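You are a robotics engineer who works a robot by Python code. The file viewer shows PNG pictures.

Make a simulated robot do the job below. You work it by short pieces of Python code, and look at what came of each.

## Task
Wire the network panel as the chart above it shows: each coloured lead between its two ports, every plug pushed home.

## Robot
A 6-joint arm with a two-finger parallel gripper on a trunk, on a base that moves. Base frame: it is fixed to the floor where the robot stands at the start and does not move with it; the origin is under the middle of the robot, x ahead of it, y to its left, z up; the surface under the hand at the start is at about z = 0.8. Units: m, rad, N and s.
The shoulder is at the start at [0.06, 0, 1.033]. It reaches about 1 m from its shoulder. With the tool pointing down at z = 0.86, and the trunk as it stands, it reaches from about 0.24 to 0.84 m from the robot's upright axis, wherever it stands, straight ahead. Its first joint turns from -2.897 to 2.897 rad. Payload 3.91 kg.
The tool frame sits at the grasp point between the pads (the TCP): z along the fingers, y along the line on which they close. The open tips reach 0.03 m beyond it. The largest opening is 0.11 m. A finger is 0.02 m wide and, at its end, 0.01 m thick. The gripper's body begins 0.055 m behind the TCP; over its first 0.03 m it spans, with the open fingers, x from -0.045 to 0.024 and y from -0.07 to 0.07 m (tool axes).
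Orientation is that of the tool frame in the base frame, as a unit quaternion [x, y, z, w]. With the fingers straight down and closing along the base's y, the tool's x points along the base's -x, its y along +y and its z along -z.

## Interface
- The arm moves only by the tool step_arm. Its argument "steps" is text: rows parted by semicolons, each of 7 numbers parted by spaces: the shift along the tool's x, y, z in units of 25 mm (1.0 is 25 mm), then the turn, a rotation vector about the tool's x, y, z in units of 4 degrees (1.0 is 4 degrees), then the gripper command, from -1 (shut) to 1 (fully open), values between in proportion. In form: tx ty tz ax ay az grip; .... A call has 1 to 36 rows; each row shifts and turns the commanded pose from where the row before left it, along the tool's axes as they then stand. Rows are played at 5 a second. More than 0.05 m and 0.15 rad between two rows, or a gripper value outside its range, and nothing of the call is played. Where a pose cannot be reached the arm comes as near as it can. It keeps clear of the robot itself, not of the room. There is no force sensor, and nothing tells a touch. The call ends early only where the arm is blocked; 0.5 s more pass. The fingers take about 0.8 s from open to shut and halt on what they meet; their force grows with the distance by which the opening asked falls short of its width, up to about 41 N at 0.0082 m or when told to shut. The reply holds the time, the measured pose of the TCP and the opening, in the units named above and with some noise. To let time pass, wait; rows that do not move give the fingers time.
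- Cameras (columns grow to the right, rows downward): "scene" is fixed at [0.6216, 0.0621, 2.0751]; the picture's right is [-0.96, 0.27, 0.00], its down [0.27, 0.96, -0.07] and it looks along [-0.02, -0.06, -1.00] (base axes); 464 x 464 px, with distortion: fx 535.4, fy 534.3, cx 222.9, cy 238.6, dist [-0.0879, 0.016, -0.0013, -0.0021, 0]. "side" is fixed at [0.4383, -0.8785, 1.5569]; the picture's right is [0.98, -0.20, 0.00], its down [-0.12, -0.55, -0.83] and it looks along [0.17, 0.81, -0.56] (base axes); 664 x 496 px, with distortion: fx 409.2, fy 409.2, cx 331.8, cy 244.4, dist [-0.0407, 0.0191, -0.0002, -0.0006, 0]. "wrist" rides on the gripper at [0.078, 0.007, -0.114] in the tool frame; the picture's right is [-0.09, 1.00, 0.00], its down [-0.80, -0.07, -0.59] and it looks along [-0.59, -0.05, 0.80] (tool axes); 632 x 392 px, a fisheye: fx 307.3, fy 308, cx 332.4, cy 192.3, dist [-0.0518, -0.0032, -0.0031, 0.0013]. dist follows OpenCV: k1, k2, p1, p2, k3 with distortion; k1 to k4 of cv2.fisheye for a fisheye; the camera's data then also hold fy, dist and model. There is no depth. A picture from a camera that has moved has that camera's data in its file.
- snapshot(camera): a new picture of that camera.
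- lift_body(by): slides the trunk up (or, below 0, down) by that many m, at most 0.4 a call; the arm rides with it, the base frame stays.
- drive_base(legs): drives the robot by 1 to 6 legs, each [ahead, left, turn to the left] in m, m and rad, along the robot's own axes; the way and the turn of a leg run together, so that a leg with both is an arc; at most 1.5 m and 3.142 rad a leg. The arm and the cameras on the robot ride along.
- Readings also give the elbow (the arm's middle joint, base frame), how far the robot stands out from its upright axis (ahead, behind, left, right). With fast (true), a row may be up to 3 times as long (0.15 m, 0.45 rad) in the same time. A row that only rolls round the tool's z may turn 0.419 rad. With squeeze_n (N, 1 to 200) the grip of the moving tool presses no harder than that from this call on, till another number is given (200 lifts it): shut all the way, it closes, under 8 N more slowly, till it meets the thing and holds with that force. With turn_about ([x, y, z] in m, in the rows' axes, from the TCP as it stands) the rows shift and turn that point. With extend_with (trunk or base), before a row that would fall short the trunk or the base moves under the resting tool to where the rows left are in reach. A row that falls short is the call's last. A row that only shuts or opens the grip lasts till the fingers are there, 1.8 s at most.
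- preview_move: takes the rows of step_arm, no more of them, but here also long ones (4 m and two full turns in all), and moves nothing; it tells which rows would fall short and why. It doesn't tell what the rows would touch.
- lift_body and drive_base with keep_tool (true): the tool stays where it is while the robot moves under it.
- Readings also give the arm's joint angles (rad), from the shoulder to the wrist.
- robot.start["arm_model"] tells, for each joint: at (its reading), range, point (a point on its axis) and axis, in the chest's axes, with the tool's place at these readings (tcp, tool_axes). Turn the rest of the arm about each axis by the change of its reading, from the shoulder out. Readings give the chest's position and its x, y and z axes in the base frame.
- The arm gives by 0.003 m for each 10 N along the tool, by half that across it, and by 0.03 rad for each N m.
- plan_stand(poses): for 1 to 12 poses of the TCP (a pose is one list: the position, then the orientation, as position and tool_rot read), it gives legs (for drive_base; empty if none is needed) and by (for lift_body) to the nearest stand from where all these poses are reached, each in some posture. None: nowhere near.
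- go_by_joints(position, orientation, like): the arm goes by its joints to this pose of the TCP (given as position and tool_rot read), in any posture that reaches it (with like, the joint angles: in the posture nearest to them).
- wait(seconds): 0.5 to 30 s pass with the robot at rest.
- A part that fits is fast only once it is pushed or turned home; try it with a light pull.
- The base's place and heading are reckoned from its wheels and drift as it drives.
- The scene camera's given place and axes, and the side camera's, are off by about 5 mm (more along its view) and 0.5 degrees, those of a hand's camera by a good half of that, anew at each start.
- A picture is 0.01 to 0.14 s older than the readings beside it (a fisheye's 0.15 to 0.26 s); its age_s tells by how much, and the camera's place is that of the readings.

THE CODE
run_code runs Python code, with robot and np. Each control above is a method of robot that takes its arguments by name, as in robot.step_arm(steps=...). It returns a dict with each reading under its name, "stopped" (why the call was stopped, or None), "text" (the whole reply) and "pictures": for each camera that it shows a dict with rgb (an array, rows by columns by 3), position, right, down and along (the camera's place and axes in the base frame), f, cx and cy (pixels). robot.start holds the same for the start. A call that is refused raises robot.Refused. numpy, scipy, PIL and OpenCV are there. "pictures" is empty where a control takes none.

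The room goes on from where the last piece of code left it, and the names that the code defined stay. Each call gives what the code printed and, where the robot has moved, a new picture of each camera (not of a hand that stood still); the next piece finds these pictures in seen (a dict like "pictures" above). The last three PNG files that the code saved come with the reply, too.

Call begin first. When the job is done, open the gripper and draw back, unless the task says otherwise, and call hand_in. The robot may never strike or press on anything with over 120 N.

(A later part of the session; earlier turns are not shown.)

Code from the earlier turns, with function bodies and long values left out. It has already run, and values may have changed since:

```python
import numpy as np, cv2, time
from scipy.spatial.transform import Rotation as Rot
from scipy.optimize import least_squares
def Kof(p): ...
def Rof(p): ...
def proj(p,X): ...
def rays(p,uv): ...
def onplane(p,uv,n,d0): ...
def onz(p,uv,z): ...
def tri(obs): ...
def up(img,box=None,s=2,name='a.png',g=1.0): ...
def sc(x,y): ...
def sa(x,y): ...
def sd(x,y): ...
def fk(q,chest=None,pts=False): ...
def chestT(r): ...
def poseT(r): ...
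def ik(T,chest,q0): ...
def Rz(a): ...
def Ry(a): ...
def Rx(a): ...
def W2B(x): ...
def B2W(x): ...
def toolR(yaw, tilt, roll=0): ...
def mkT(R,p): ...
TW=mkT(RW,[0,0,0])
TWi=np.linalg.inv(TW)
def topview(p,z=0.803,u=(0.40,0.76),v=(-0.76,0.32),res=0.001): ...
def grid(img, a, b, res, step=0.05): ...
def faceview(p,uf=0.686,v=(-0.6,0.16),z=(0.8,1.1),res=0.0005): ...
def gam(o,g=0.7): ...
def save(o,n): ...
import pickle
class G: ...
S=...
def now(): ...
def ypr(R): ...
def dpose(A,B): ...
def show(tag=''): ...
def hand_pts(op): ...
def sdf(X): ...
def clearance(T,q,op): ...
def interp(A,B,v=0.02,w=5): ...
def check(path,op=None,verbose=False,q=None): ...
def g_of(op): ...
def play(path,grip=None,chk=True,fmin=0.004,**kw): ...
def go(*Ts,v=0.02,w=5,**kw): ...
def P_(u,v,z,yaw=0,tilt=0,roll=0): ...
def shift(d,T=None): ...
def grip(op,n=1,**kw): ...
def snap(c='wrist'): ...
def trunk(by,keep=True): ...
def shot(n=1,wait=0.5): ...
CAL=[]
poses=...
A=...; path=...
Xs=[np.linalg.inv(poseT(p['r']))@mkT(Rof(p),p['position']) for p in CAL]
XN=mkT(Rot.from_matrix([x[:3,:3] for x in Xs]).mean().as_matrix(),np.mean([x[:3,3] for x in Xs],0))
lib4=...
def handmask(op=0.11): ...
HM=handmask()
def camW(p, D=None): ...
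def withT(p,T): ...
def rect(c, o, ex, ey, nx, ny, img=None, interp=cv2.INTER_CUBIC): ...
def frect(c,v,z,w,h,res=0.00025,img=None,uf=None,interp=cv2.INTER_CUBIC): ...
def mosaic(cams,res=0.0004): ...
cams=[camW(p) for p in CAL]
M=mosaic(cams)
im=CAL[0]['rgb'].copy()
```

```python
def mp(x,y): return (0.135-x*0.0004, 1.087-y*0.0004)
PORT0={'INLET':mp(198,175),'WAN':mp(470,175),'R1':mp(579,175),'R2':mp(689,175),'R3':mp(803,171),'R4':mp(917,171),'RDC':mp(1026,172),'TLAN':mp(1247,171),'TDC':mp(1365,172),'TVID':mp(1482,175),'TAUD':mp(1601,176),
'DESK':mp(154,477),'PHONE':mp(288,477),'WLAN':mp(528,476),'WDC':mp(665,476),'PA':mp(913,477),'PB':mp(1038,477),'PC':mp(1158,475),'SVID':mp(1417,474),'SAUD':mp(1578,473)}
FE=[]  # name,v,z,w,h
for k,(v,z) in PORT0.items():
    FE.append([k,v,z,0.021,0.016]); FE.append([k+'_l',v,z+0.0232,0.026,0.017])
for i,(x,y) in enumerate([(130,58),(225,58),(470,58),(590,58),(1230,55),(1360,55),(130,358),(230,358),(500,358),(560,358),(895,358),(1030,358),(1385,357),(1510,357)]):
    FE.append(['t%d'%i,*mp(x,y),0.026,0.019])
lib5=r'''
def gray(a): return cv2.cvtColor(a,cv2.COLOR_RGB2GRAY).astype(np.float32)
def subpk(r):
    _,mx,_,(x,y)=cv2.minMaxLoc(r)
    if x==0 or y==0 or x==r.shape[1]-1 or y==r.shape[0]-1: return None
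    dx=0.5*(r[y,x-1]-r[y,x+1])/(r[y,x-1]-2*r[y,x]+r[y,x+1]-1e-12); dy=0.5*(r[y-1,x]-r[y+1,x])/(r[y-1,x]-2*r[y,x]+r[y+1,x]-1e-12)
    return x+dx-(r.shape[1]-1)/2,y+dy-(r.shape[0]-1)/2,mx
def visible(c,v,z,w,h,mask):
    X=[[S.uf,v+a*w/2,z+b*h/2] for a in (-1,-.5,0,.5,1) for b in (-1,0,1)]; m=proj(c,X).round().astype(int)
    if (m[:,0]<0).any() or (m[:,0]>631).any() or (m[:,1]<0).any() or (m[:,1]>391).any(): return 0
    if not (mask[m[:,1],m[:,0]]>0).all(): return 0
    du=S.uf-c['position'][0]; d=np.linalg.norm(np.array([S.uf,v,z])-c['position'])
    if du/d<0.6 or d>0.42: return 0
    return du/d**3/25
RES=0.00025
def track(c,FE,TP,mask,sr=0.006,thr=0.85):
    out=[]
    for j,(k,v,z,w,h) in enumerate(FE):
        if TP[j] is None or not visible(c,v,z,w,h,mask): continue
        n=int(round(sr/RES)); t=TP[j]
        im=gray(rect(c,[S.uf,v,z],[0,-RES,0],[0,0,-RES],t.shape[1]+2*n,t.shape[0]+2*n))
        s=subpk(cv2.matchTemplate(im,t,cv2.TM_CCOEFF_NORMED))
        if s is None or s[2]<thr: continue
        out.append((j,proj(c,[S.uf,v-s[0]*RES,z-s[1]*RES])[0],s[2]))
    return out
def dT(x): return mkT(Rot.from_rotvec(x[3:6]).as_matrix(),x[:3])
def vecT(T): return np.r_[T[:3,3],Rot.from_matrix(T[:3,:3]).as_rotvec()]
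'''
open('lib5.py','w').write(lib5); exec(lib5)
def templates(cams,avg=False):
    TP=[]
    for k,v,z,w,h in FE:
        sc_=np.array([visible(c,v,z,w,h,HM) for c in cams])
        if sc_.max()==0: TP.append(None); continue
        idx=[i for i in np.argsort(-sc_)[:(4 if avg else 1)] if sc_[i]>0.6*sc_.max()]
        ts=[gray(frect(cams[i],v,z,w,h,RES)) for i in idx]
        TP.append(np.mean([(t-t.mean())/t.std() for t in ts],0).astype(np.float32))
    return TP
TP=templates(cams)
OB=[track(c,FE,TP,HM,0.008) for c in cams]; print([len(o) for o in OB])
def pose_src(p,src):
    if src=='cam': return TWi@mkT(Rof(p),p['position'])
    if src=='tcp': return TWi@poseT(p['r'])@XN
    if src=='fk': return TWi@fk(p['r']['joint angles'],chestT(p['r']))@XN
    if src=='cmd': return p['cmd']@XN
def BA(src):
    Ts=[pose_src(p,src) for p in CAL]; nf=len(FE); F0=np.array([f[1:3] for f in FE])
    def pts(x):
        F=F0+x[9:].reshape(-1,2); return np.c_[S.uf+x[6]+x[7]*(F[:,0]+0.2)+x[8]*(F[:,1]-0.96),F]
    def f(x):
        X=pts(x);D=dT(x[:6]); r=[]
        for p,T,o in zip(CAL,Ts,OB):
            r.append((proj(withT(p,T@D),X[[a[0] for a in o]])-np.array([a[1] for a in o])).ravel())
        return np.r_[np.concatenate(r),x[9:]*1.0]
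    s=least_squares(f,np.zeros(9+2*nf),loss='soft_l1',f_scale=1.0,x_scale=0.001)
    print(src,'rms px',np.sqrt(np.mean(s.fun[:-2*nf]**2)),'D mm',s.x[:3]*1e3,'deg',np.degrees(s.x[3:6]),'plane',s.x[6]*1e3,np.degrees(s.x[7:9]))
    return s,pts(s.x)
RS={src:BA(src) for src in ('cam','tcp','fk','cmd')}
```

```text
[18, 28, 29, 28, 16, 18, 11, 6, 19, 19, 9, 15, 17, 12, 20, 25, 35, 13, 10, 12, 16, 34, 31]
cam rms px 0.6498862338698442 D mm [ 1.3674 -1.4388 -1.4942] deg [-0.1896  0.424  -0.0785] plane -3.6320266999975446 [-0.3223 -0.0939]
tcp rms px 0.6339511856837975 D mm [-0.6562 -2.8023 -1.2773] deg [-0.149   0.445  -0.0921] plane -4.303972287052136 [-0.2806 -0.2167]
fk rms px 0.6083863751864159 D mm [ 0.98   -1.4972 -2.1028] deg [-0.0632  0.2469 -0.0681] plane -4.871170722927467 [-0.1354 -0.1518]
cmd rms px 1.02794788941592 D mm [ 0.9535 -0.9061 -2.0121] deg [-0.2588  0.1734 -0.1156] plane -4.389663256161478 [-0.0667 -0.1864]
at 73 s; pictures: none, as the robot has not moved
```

```python
def pose_avg(p):
    Ts=[pose_src(p,s) for s in ('cam','tcp','fk')]
    return mkT(Rot.from_matrix([T[:3,:3] for T in Ts]).mean().as_matrix(),np.mean([T[:3,3] for T in Ts],0))
from scipy.sparse import lil_matrix
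def BA2():
    Ts=[pose_avg(p) for p in CAL]; nf=len(FE); F0=np.array([f[1:3] for f in FE]); nv=len(CAL)
    def unpack(x):
        F=F0+x[9:9+2*nf].reshape(-1,2); X=np.c_[S.uf+x[6]+x[7]*(F[:,0]+0.2)+x[8]*(F[:,1]-0.96),F]; E=x[9+2*nf:].reshape(-1,6)
        return X,[T@dT(x[:6])@dT(e) for T,e in zip(Ts,E)],E
    def f(x):
        X,TT,E=unpack(x); r=[]
        for p,T,o in zip(CAL,TT,OB):
            r.append((proj(withT(p,T),X[[a[0] for a in o]])-np.array([a[1] for a in o])).ravel()/0.12)
        return np.r_[np.concatenate(r),x[9:9+2*nf]*1.0,(E/np.r_[[0.0007]*3,[0.0015]*3]).ravel()]
    s=least_squares(f,np.zeros(9+2*nf+6*nv),loss='soft_l1',f_scale=2.0,x_scale=0.001,max_nfev=30)
    n=sum(len(o) for o in OB)*2
    print('rms px',0.12*np.sqrt(np.mean(s.fun[:n]**2)),'D mm',s.x[:3]*1e3,'deg',np.degrees(s.x[3:6]),'plane',s.x[6]*1e3,np.degrees(s.x[7:9]))
    return s,unpack(s.x)
for it in range(3):
    s,(X,TT,E)=BA2()
    # refresh plane: keep the wall frame, so carry plane tilt into a panel frame
    a,b=s.x[7],s.x[8]; uf=S.uf+s.x[6]
    Rp=Rz(-a)@Ry(b); c0=np.array([uf,-0.2,0.96]); TPn=mkT(Rp,c0-Rp@c0)   # panel frame -> wall frame
    S.uf=uf; TPi=np.linalg.inv(TPn)
    Xp=X@TPi[:3,:3].T+TPi[:3,3]; print(np.abs(Xp[:,0]-uf).max())
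    for f_,x in zip(FE,Xp): f_[1],f_[2]=x[1],x[2]
    cams=[withT(p,TPi@T) for p,T in zip(CAL,TT)]
    TP=templates(cams,True); OB=[track(c,FE,TP,HM,0.003) for c in cams]; print([len(o) for o in OB])
D=dT(s.x[:6])
for src in ('cam','tcp','fk','cmd'):
    e=np.array([np.r_[dpose(T,pose_src(p,src)@D)] for p,T in zip(CAL,TT)]); e[:,:3]*=1e3
    print(src,'mean',e.mean(0).round(2),'std',e.std(0).round(2))
M=mosaic(cams); save(grid(gam(M),(0.972-.115,0.972+.115),(-0.205-.34,-0.205+.34),0.0004,0.02),'a.png')
```

```text
rms px 0.06978176930147395 D mm [ 1.298  -1.3345 -1.5233] deg [-0.0152  0.2681 -0.0831] plane -4.213548407821306 [-0.1817 -0.0269]
3.281710569957852e-09
[17, 28, 28, 28, 18, 18, 10, 8, 19, 18, 11, 16, 16, 13, 20, 27, 35, 13, 10, 13, 17, 36, 36]
rms px 0.06988366497614787 D mm [ 1.2685 -1.3761 -1.4821] deg [-0.0126  0.2752 -0.0828] plane 0.05055753501330171 [-0.1923 -0.0314]
3.9201196733174015e-09
[17, 28, 29, 28, 18, 18, 10, 8, 19, 18, 11, 16, 16, 13, 20, 27, 35, 13, 10, 13, 17, 36, 36]
rms px 0.06972626045181927 D mm [ 1.2674 -1.3788 -1.4773] deg [-0.0123  0.2753 -0.0825] plane 0.00412054874389702 [-0.1931 -0.0309]
3.9636423032618495e-09
[17, 28, 29, 28, 18, 18, 10, 7, 19, 18, 11, 16, 16, 13, 20, 27, 35, 13, 10, 13, 17, 36, 36]
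cam mean [ 0.17  0.36 -0.05 -0.02  0.03 -0.01] std [0.6  0.54 0.64 0.05 0.05 0.05]
tcp mean [ 0.1   0.28 -0.17 -0.03  0.02 -0.02] std [0.6  0.57 0.61 0.06 0.08 0.08]
fk mean [-0.28 -0.63  0.21  0.04 -0.05  0.03] std [0.43 0.61 0.53 0.04 0.05 0.04]
cmd mean [ 0.97 -0.37 -2.61 -0.16  0.26 -0.03] std [1.06 1.02 1.02 0.1  0.13 0.1 ]
at 73 s; pictures: a.png
```

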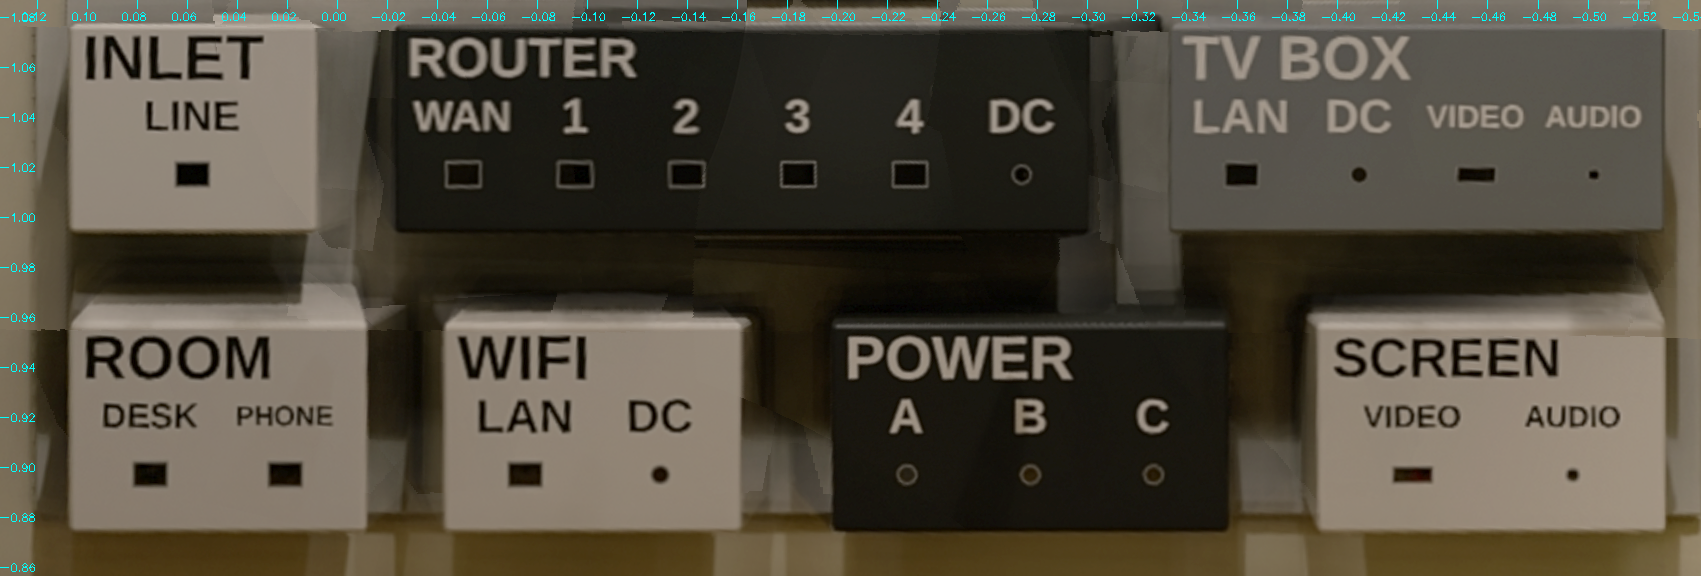

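```python
TPn=mkT(Rz(-s.x[7]),c0-Rz(-s.x[7])@c0)
S.cmd=np.linalg.inv(TPn)@S.cmd
TW=TW@TPn; TWi=np.linalg.inv(TW); RW=TW[:3,:3]
def W2B(x): return np.array(x,float)@RW.T+TW[:3,3]
def B2W(x): return (np.array(x,float)-TW[:3,3])@RW
XC=XN@D; XCi=np.linalg.inv(XC); print(XC, S.uf)
CALC=cams
from scipy.special import erf
PORT={}
tiles=[]
for k,v,z,w,h in FE:
    if k not in PORT0: continue
    sc_=np.array([visible(c,v,z,w,h,HM) for c in cams]); idx=[i for i in np.argsort(-sc_)[:4] if sc_[i]>0.6*sc_.max()]
    t=np.mean([gray(frect(cams[i],v,z,0.024,0.018,0.0002)) for i in idx],0)
    ny,nx=t.shape; A,B=np.meshgrid((np.arange(nx)-(nx-1)/2)*.2,(np.arange(ny)-(ny-1)/2)*.2)
    rnd=k in('RDC','TDC','TAUD','WDC','PA','PB','PC','SAUD')
    def mod(x):
        if rnd: d=np.hypot(A-x[0],B-x[1])-x[2]/2
        else: d=np.maximum(abs(A-x[0])-x[2]/2,abs(B-x[1])-x[3]/2)
        st_=lambda d:0.5*(1+erf(d/x[4]))
        return x[5]+(x[6]-x[5])*st_(d)+x[7]*(st_(d)-st_(d-0.8))
    dark=k in ('WAN','R1','R2','R3','R4','RDC','PA','PB','PC')
    w0=(4.3 if 'AUD' in k else 6.4) if rnd else (15 if 'VID' in k else 13); h0=5.5 if 'VID' in k else 9
    best=None
    for ox in (-2,0,2):
        r_=least_squares(lambda x:np.r_[(mod(x)-t).ravel(),x[7]*(0 if dark else 100),(x[3]-h0)*0.01],[ox,0,w0,h0,0.6,10,np.median(t),40 if dark else 0])
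        if best is None or r_.cost<best.cost: best=r_
    x=best.x; PORT[k]=np.array([S.uf,v-x[0]*1e-3,z-x[1]*1e-3]); print(k,PORT[k].round(5),'size',x[2:4].round(2),len(idx))
    tt=np.clip((t-t.min())/(t.max()-t.min())*255,0,255).astype(np.uint8); tiles.append(cv2.resize(tt,None,fx=2,fy=2,interpolation=cv2.INTER_CUBIC))
save(np.vstack([np.hstack(tiles[i*5:i*5+5]) for i in range(4)]),'a.png')
lib6=r'''
def pose_src(p,src):
    if src=='cam': return TWi@mkT(Rof(p),p['position'])@D
    if src=='tcp': return TWi@poseT(p['r'])@XC
    if src=='fk': return TWi@fk(p['r']['joint angles'],chestT(p['r']))@XC
def pose_avg(p):
    Ts=[pose_src(p,s) for s in ('cam','tcp','fk')]
    return mkT(Rot.from_matrix([T[:3,:3] for T in Ts]).mean().as_matrix(),np.mean([T[:3,3] for T in Ts],0))
def locate(p,mask=None,verbose=False,thr=0.85):
    # camera pose in the wall frame from the readings, refined on the panel's marks
    mask=handmask(p['r']['opening']) if mask is None else mask
    T0_=pose_avg(p); T=T0_; o=[]
    for it in range(2):
        o=track(withT(p,T),FE,TP,mask,0.003 if it==0 else 0.0015,thr)
        if len(o)==0: break
        X=np.array([[S.uf,FE[a[0]][1],FE[a[0]][2]] for a in o]); U=np.array([a[1] for a in o])
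        f=lambda e:np.r_[(proj(withT(p,T0_@dT(e)),X)-U).ravel()/0.1,e/np.r_[[0.0006]*3,[0.001]*3]]
        s=least_squares(f,np.zeros(6),loss='cauchy',f_scale=2.5,x_scale=0.001); T=T0_@dT(s.x)
    c=withT(p,T); c['tool']=T@XCi; c['n']=len(o); c['rms']=0.1*np.sqrt(np.mean(s.fun[:-6]**2)) if len(o) else -1
    c['dv']=(T@XCi)[:3,3]-(T0_@XCi)[:3,3]; c['feat']=[FE[a[0]][0] for a in o]
    if verbose: print('locate n',c['n'],'rms %.2f'%c['rms'],'vis-read mm',(c['dv']*1e3).round(2))
    return c
'''
open('lib6.py','w').write(lib6); exec(lib6)
pickle.dump(dict(FE=FE,TP=TP,PORT=PORT,TW=TW,XC=XC,D=D,uf=S.uf),open('map.pk','wb'))
go(P_(0.62,-0.28,0.94,0,40)); base=S.cmd.copy()
c=locate(shot(1)); p0=c['tool'][:3,3]; print('off',(p0-base[:3,3])*1e3)
for d in ([0,0,0],[0,.3,0],[0,.6,0],[0,1,0],[0,2,0],[0,1.5,0],[0,1,0],[0,0,0],[0,0,.3],[0,0,.6],[0,0,1],[0,0,2],[0,0,1.5],[0,0,1],[0,0,0],[2,0,0],[5,0,0],[10,0,0],[15,0,0],[20,0,0],[10,0,0],[0,0,0]):
    go(shift(np.array(d)*1e-3,base)); c=locate(shot(1)); print(d,((c['tool'][:3,3]-p0)*1e3).round(2),dpose(base,c['tool'])[1].round(2),c['n'],round(c['rms'],2),(c['dv']*1e3).round(2),S.r['chest position'][2])
```

```text
[[-0.0835 -0.8007 -0.5932  0.0797]
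 [ 0.9965 -0.0694 -0.0466  0.0085]
 [-0.0039 -0.595   0.8037 -0.1146]
 [ 0.      0.      0.      1.    ]] 0.6808411296759359
INLET [0.6808 0.0582 1.0174] size [13.27  9.4 ] 2
WAN [ 0.6808 -0.0502  1.0174] size [12.74  8.92] 4
R1 [ 0.6808 -0.0949  1.0174] size [12.71  8.89] 2
R2 [ 0.6808 -0.1396  1.0174] size [13.03  8.93] 1
R3 [ 0.6808 -0.1842  1.0175] size [12.79  8.97] 3
R4 [ 0.6808 -0.2289  1.0174] size [12.71  8.91] 3
RDC [ 0.6808 -0.2736  1.0173] size [6.16 9.  ] 4
TLAN [ 0.6808 -0.3614  1.0173] size [12.35  8.31] 2
TDC [ 0.6808 -0.4085  1.0173] size [5.84 9.  ] 3
TVID [ 0.6808 -0.4555  1.0173] size [14.37  5.15] 3
TAUD [ 0.6808 -0.5024  1.0173] size [3.74 9.  ] 2
DESK [0.6808 0.0751 0.8974] size [13.21  9.39] 1
PHONE [0.6808 0.0212 0.8974] size [13.24  9.42] 2
WLAN [ 0.6808 -0.0749  0.8973] size [13.29  9.38] 3
WDC [ 0.6808 -0.1289  0.8973] size [6.7 9. ] 4
PA [ 0.6808 -0.2275  0.8973] size [6.26 9.  ] 3
PB [ 0.6808 -0.277   0.8973] size [6.23 9.  ] 4
PC [ 0.6808 -0.3263  0.8973] size [6.24 9.  ] 4
SVID [ 0.6808 -0.4299  0.8972] size [15.44  5.92] 2
SAUD [ 0.6808 -0.4939  0.8972] size [4.65 9.  ] 1
off [0.208  0.4275 3.4644]
[0, 0, 0] [-0.03 -0.01  0.05] [ 0.22 -0.34 -0.07] 23 0.1 [ 0.05 -0.23  0.14] 0.8346
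[0, 0.3, 0] [ 0.09  0.07 -0.91] [ 0.23 -0.36 -0.07] 23 0.1 [ 0.13 -0.02 -0.39] 0.8346
[0, 0.6, 0] [ 0.13  0.9  -0.77] [ 0.22 -0.34 -0.06] 23 0.08 [ 0.28 -0.07 -0.15] 0.8346
[0, 1, 0] [ 0.13  0.92 -0.77] [ 0.22 -0.34 -0.06] 23 0.08 [ 0.26 -0.08 -0.15] 0.8346
[0, 2, 0] [ 0.01  2.43 -1.74] [ 0.23 -0.35 -0.07] 23 0.08 [ 0.13 -0.12  0.24] 0.8346
[0, 1.5, 0] [-0.49  1.67 -1.57] [ 0.23 -0.38 -0.07] 23 0.09 [-0.36  0.48 -0.45] 0.8346
[0, 1, 0] [-0.89  1.02 -2.4 ] [ 0.23 -0.35 -0.06] 22 0.09 [-0.32 -0.16 -0.17] 0.8346
[0, 0, 0] [-0.54 -0.33 -2.29] [ 0.23 -0.37 -0.06] 21 0.08 [ 0.73 -0.2  -0.2 ] 0.8346
[0, 0, 0.3] [-0.55 -0.32 -2.27] [ 0.23 -0.37 -0.06] 21 0.08 [ 0.71 -0.19 -0.21] 0.8346
[0, 0, 0.6] [-0.55 -0.33 -2.28] [ 0.23 -0.37 -0.06] 21 0.08 [ 0.71 -0.19 -0.19] 0.8346
[0, 0, 1] [-0.43 -0.21 -1.12] [ 0.22 -0.37 -0.07] 23 0.08 [-0.06 -0.53 -0.08] 0.8346
[0, 0, 2] [-1.14  0.44 -0.  ] [ 0.23 -0.36 -0.06] 22 0.08 [-0.2  -0.46 -0.07] 0.8346
[0, 0, 1.5] [-1.12  0.41 -0.02] [ 0.23 -0.35 -0.06] 23 0.09 [-0.23 -0.46 -0.05] 0.8346
[0, 0, 1] [-1.04  0.51 -0.93] [ 0.23 -0.34 -0.06] 23 0.1 [-0.59 -0.21 -0.45] 0.8346
[0, 0, 0] [-0.95  0.6  -1.87] [ 0.23 -0.35 -0.06] 21 0.09 [ 0.01 -0.53 -0.19] 0.8346
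[2, 0, 0] [ 1.3   0.67 -1.65] [ 0.23 -0.36 -0.06] 22 0.08 [-0.23 -0.1   0.25] 0.8346
[5, 0, 0] [ 4.27  0.13 -1.76] [ 0.23 -0.33 -0.06] 21 0.09 [ 0.04 -0.37  0.14] 0.8346
[10, 0, 0] [ 9.65  0.36 -2.31] [ 0.22 -0.37 -0.08] 23 0.09 [-0.37 -0.79  0.11] 0.8345
[15, 0, 0] [14.3  -0.21 -2.13] [ 0.22 -0.35 -0.07] 23 0.09 [-0.03  0.06  0.53] 0.8346
[20, 0, 0] [18.73  0.58 -1.77] [ 0.22 -0.33 -0.07] 19 0.1 [-0.35 -0.01  0.08] 0.8345
[10, 0, 0] [ 9.23  0.72 -1.41] [ 0.23 -0.38 -0.07] 23 0.09 [-0.06  0.32 -0.19] 0.8346
[0, 0, 0] [ 0.06  1.34 -1.18] [ 0.23 -0.34 -0.07] 24 0.09 [ 0.19 -0.46  0.14] 0.8346
at 98 s; pictures: scene, wrist, side, a.png
```

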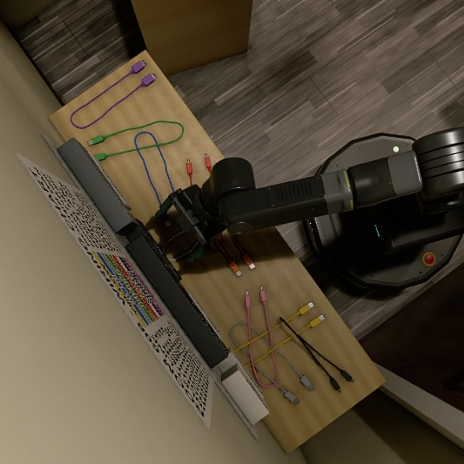

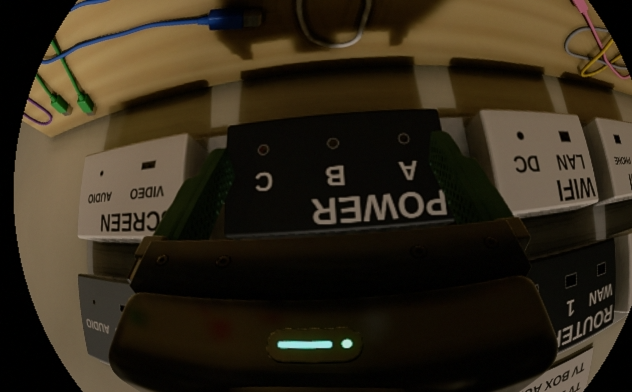

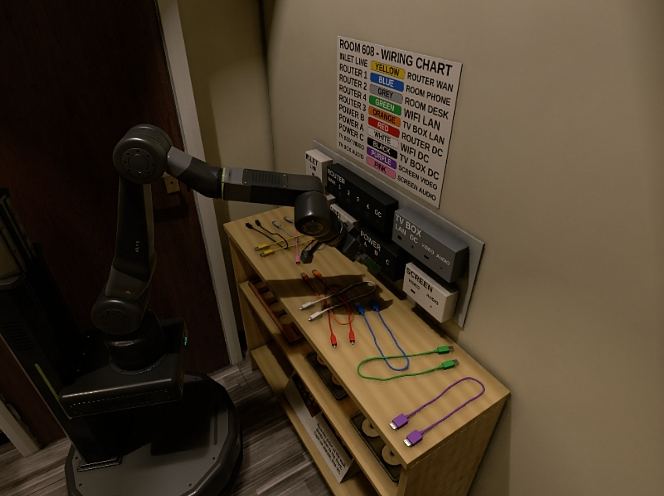

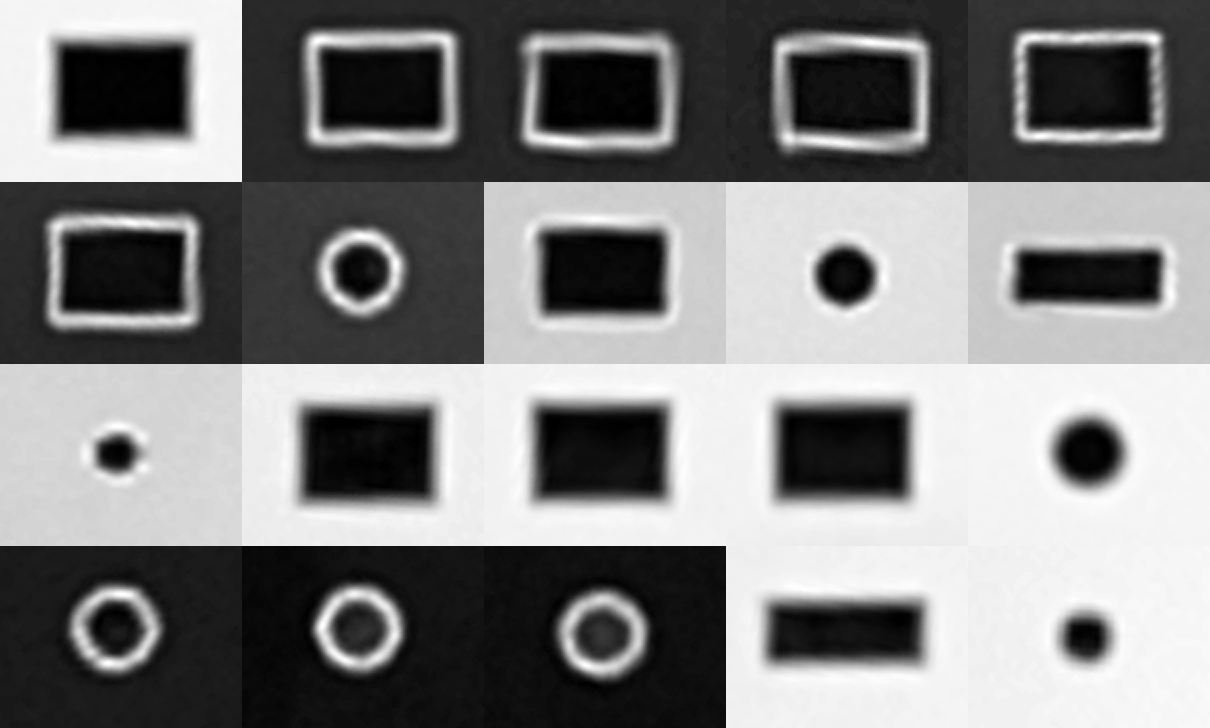

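```python
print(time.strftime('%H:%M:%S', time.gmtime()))
TW0=TW.copy()
go(P_(0.55,-0.05,1.08,0,40)); show()
d=RW@np.array([0,-0.23,0]); print(d)
Tb=now()
r=robot.drive_base(legs=[[float(d[0]),float(d[1]),0.0]]); S.r=r; print(r['text'])
S.cmd=now(); S.cmd[:3,:3]=toolR(0,40); show()
p=shot(2); up(p['rgb'][::-1,::-1],None,2,'a.png',0.7)
c=withT(p,pose_avg(p)); o=track(c,FE,TP,HM,0.012); print(len(o)); 
for j,uv,q in o[:8]: print(FE[j][0],(onplane(c,uv,[1,0,0],S.uf)[0,1:]-FE[j][1:3])*1e3,q)
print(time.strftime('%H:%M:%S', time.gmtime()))
```

```text
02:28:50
 t=102 p [ 0.5491 -0.0501  1.0796] err mm [-0.9 -0.1 -0.4] deg [ 0.11 -0.42 -0.04] open 0.11 q [-0.44  0.1   0.    1.43 -0.07  0.91  0.12] chest z 0.8346 
[ 0.079 -0.216  0.   ]
clock: 103.5
position: [0.6087, -0.0737, 1.0794]
tool_rot: [-0.162, 0.925, 0.061, 0.34]
opening: 0.11
joint angles: [-0.443, 0.099, 0.0, 1.433, -0.073, 0.906, 0.119]
elbow: [0.1289, -0.2134, 1.2705]
trunk travel left (down, up): [-0.25, 0.29]
robot x, y, heading: [0.0715, -0.2114, -0.002]
stands out: [0.58, 0.28, 0.28, 0.28]
chest position: [0.0763, -0.2123, 0.8348]
chest axes: [[1.0, -0.0032, -0.0002], [0.0032, 1.0, -0.0006], [0.0002, 0.0006, 1.0]]
 t=104 p [ 0.547  -0.276   1.0794] err mm [0. 0. 0.] deg [ 0.15 -0.39 -0.17] open 0.11 q [-0.44  0.1   0.    1.43 -0.07  0.91  0.12] chest z 0.8348 
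35
WAN [ 1.9388 -0.4062] 0.8830458521842957
WAN_l [ 1.5824 -0.2176] 0.925035834312439
R1 [ 1.8803 -0.3965] 0.8972975611686707
R1_l [ 1.4759 -0.4036] 0.9748741388320923
R4 [ 0.9402 -0.6718] 0.902789831161499
R4_l [ 0.9292 -0.4609] 0.9831924438476562
RDC [ 0.5505 -0.5623] 0.9221504330635071
RDC_l [ 0.5817 -0.4153] 0.9755943417549133
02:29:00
at 104 s; pictures: scene, wrist, side, a.png
```

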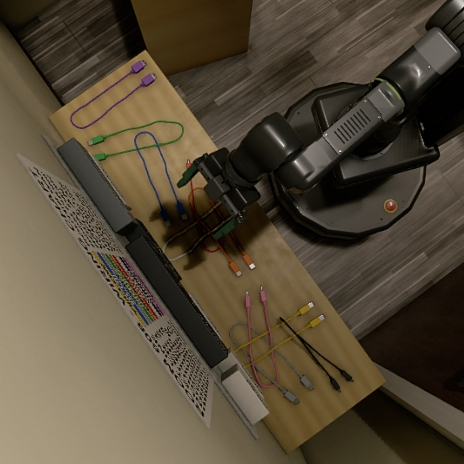

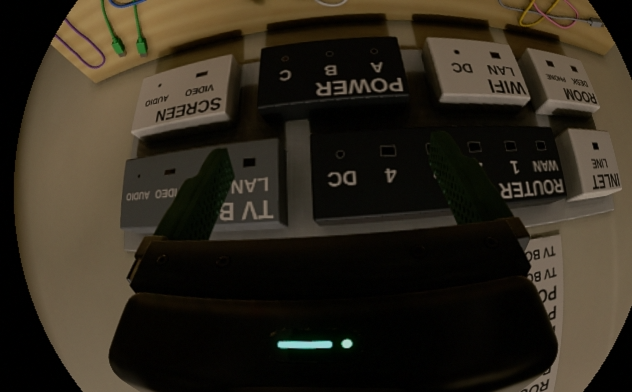

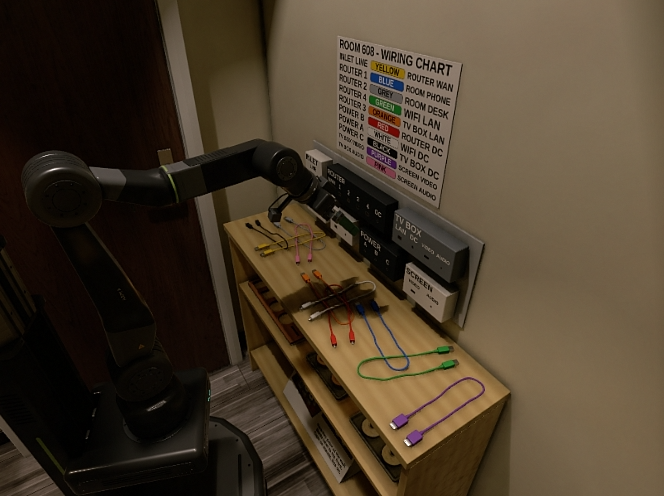

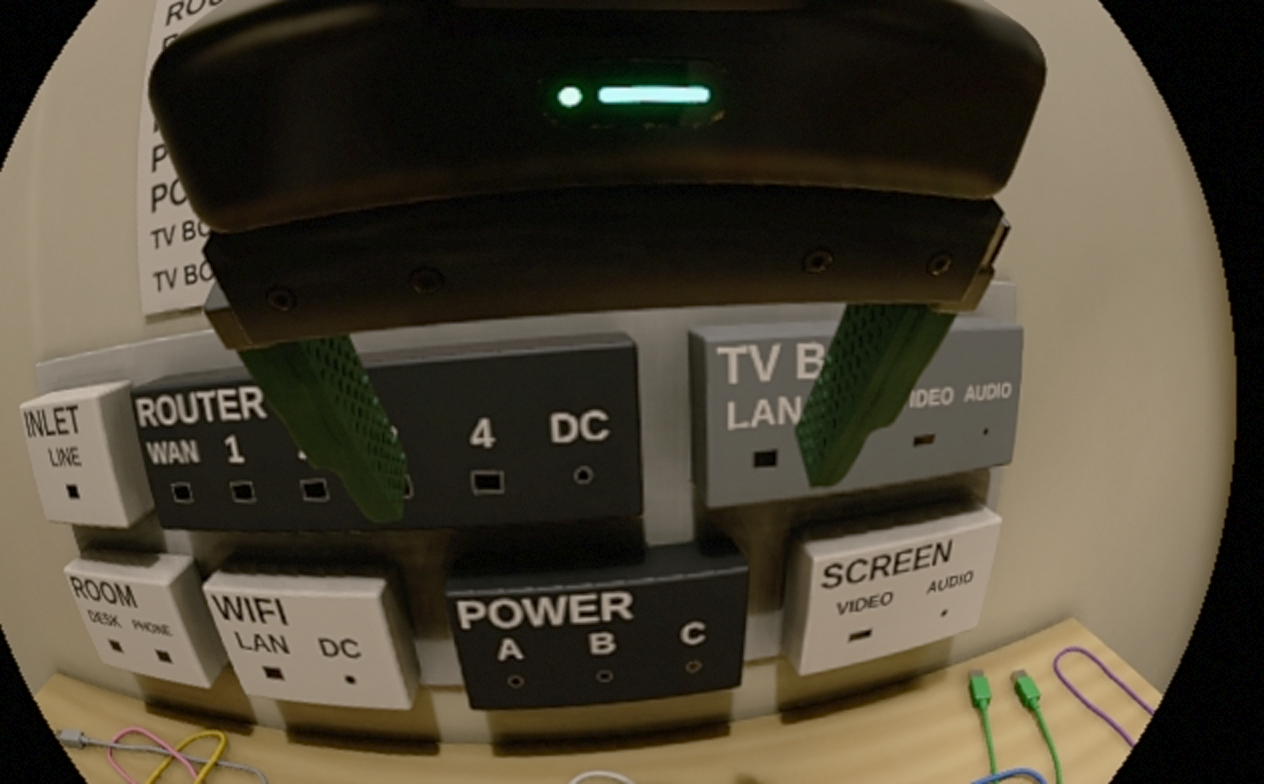

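```python
src=open('lib6.py').read().replace("def locate(p,mask=None,verbose=False,thr=0.85):","def locate(p,mask=None,verbose=False,thr=0.85,loose=1.0):").replace("e/np.r_[[0.0006]*3,[0.001]*3]]","e/np.r_[[0.0006]*3,[0.001]*3]/loose]").replace("0.003 if it==0 else 0.0015","min(0.003*loose,0.008) if it==0 else 0.0015")
open('lib6.py','w').write(src); exec(src)
REG=[]
for T in [P_(0.58,v,z,0,40) for v,z in ((-0.45,1.04),(-0.3,1.04),(-0.15,1.04),(0.0,1.04),(0.05,0.97),(-0.1,0.97),(-0.25,0.97),(-0.4,0.97))]:
    go(T); p=shot(2); c=locate(p,loose=10); REG.append((p,c)); print(c['n'],round(c['rms'],2),(c['dv']*1e3).round(2),dpose(pose_avg(p),c['T'])[1].round(2), 'cmd err',(dpose(S.cmd,c['tool'])[0]*1e3).round(1),dpose(S.cmd,c['tool'])[1].round(2))
def f(x):
    E=mkT(Rz(x[3]),x[:3]); return np.concatenate([np.r_[dpose(E@pose_avg(p),c['T'])[0]/0.0004,dpose(E@pose_avg(p),c['T'])[1]/0.06] for p,c in REG])
s_=least_squares(f,np.zeros(4),x_scale=0.001); print(s_.x,np.sqrt(np.mean(s_.fun**2)))
E=mkT(Rz(s_.x[3]),s_.x[:3]); TWi=E@TWi; TW=np.linalg.inv(TWi); RW=TW[:3,:3]; S.cmd=E@S.cmd
SUR=[]
poses=[P_(0.56,v,0.88,0,0) for v in (-0.62,-0.5,-0.36,-0.24,-0.1,0.04,0.16)]
A=S.cmd;path=[]
for T in poses: path+=interp(A,T);A=T
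check(path,verbose=True)
for T in poses:
    go(T); p=shot(3); SUR.append(locate(p,verbose=True))
save(np.vstack([np.hstack([gam(SUR[min(i*3+j,6)]['rgb'][::-1,::-1]) for j in range(3)]) for i in range(3)]),'a.png')
```

```text
24 0.07 [ 3.4  -1.4   0.03] [0.01 0.16 0.08] cmd err [-0.1 -2.6  0.5] [ 0.23 -0.29 -0.13]
31 0.07 [ 2.09 -1.08 -0.32] [-0.01  0.02  0.06] cmd err [ 0.5 -1.5  2.6] [ 0.19 -0.38 -0.18]
33 0.07 [ 1.41 -1.32 -0.44] [-0.04  0.04  0.09] cmd err [ 2.5 -1.3 -0.1] [ 0.17 -0.41 -0.17]
20 0.06 [ 1.85 -1.31  0.64] [-0.02  0.05 -0.08] cmd err [ 4.3 -1.4  1.7] [ 0.12 -0.37 -0.23]
12 0.05 [ 1.51 -1.87 -0.01] [-0.03  0.02  0.  ] cmd err [ 2.1 -0.3  3.1] [ 0.15 -0.43 -0.21]
17 0.06 [ 1.46 -1.76 -0.66] [-0.01  0.04  0.03] cmd err [ 1.2 -3.2  5.3] [ 0.16 -0.42 -0.16]
27 0.07 [ 1.73 -1.21 -0.21] [-0.03  0.04  0.12] cmd err [ 2.  -1.4  1.7] [ 0.19 -0.39 -0.17]
17 0.09 [ 2.34 -2.25 -0.65] [ 0.03  0.06 -0.  ] cmd err [ 2.4 -2.7  1.4] [ 0.22 -0.39 -0.14]
[ 0.0018 -0.0021 -0.0001  0.001 ] 1.0079073067948259
check: clear(finger,body,arm) [0.053  0.0758 0.0661] ikerr 0.0000 maxjump 0.07 min wrist 0.77 q_end [-1.13  0.84  0.    0.79 -0.    1.51  0.78]
locate n 2 rms 0.10 vis-read mm [ 0.25 -0.13  0.05]
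locate n 2 rms 0.13 vis-read mm [-0.15  0.18  0.17]
locate n 2 rms 0.09 vis-read mm [ 0.18 -0.22 -0.09]
locate n 0 rms -1.00 vis-read mm [0. 0. 0.]
locate n 0 rms -1.00 vis-read mm [0. 0. 0.]
locate n 0 rms -1.00 vis-read mm [0. 0. 0.]
locate n 3 rms 0.10 vis-read mm [-0.21 -0.   -0.39]
at 144 s; pictures: scene, wrist, side, a.png
```

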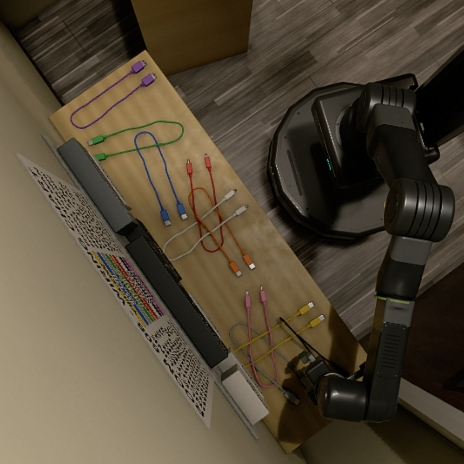

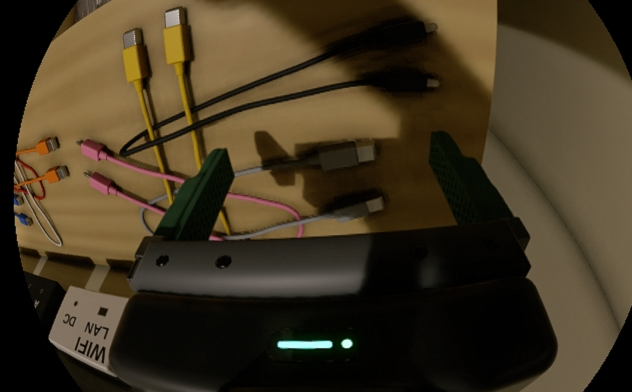

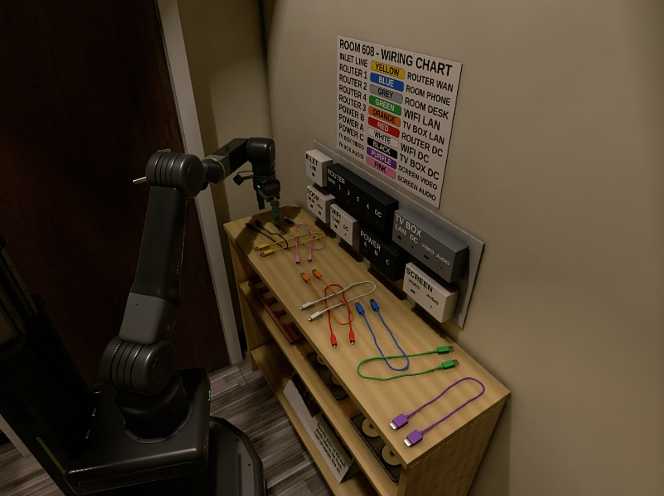

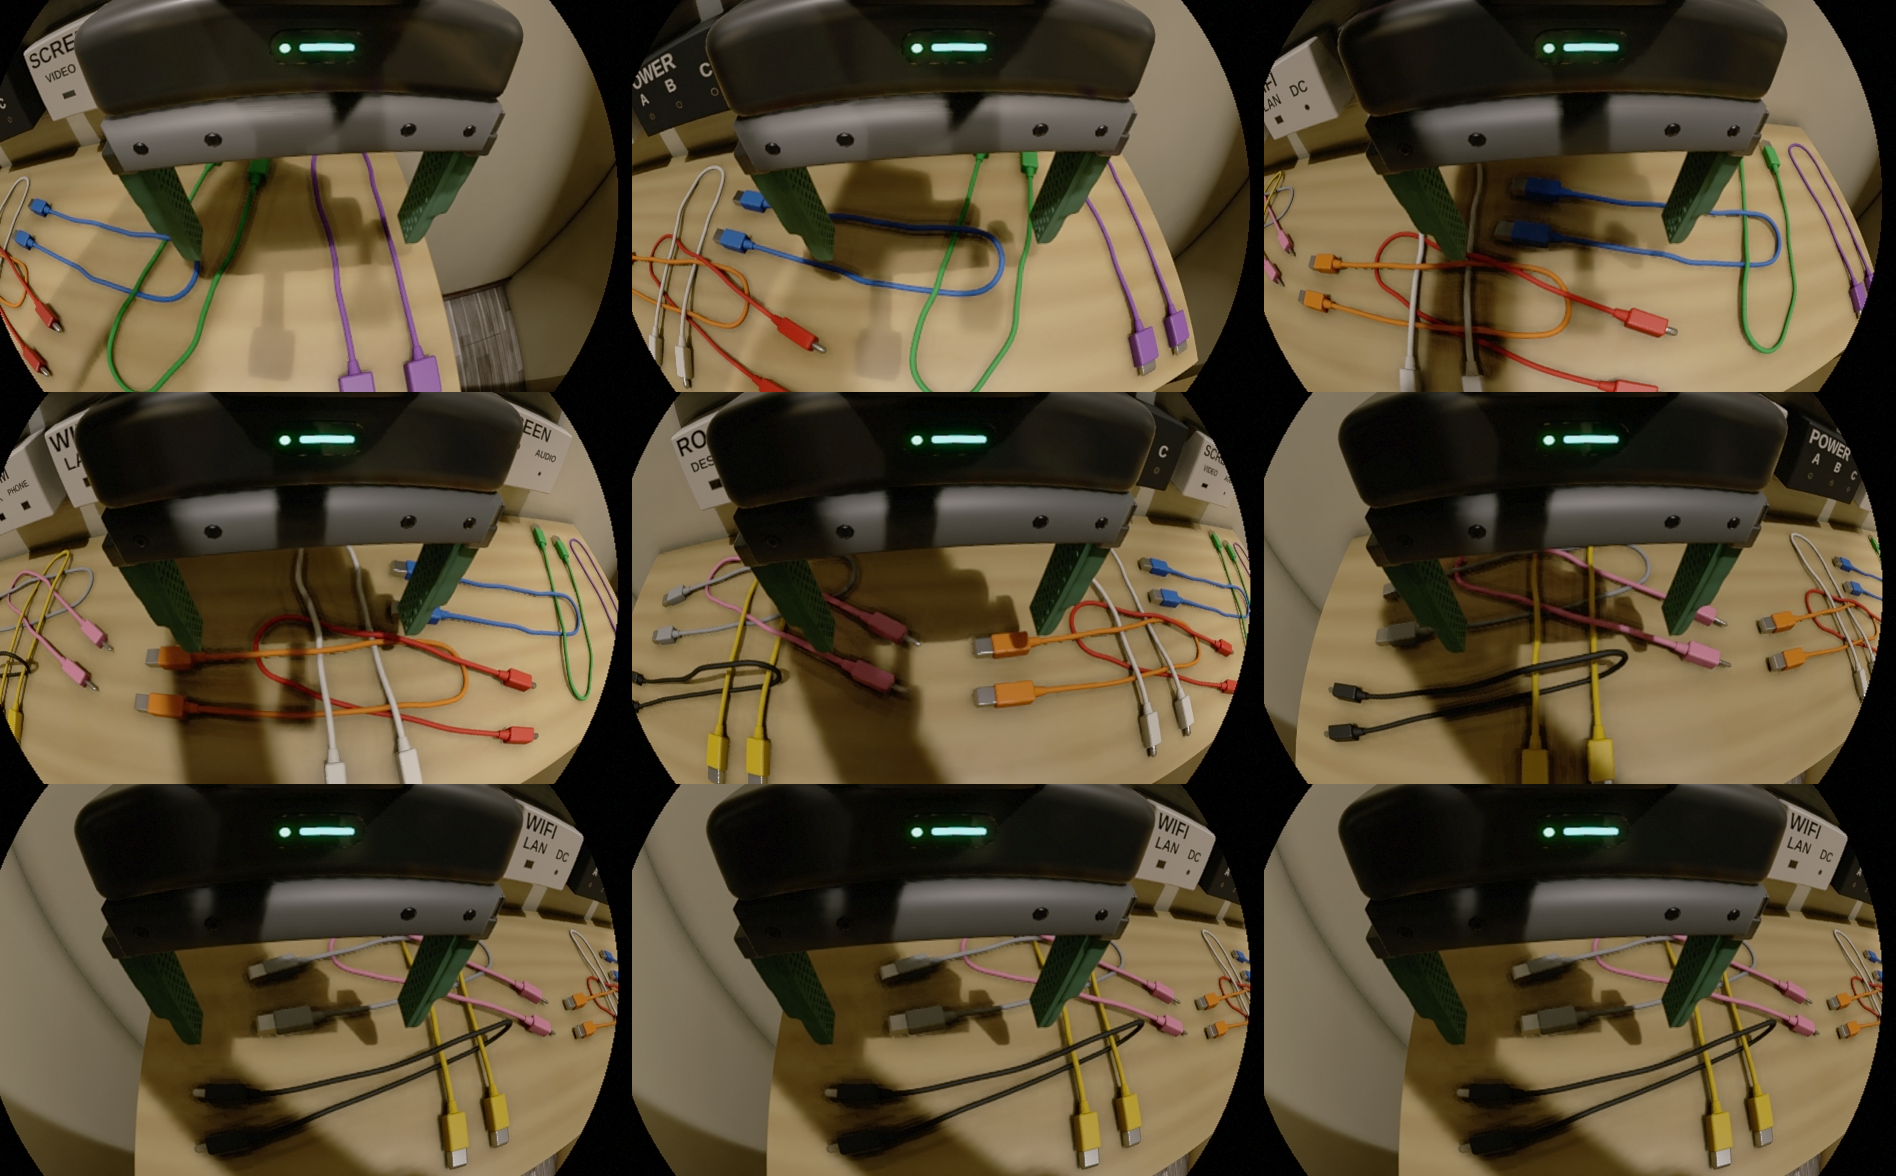

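```python
def R180(c): return np.ascontiguousarray(c['rgb'][::-1,::-1])
up(R180(SUR[3]),(120,150,560,392),4,'a.png',0.7)
up(R180(SUR[5]),(60,140,500,392),4,'b.png',0.55)
a=up(R180(SUR[1]),(200,140,420,392),4,None,0.7); b=up(R180(SUR[6]),(300,140,560,392),4,None,0.6); save(np.hstack([a,b]),'c.png')
```

```text
at 144 s; pictures: a.png, b.png, c.png
```

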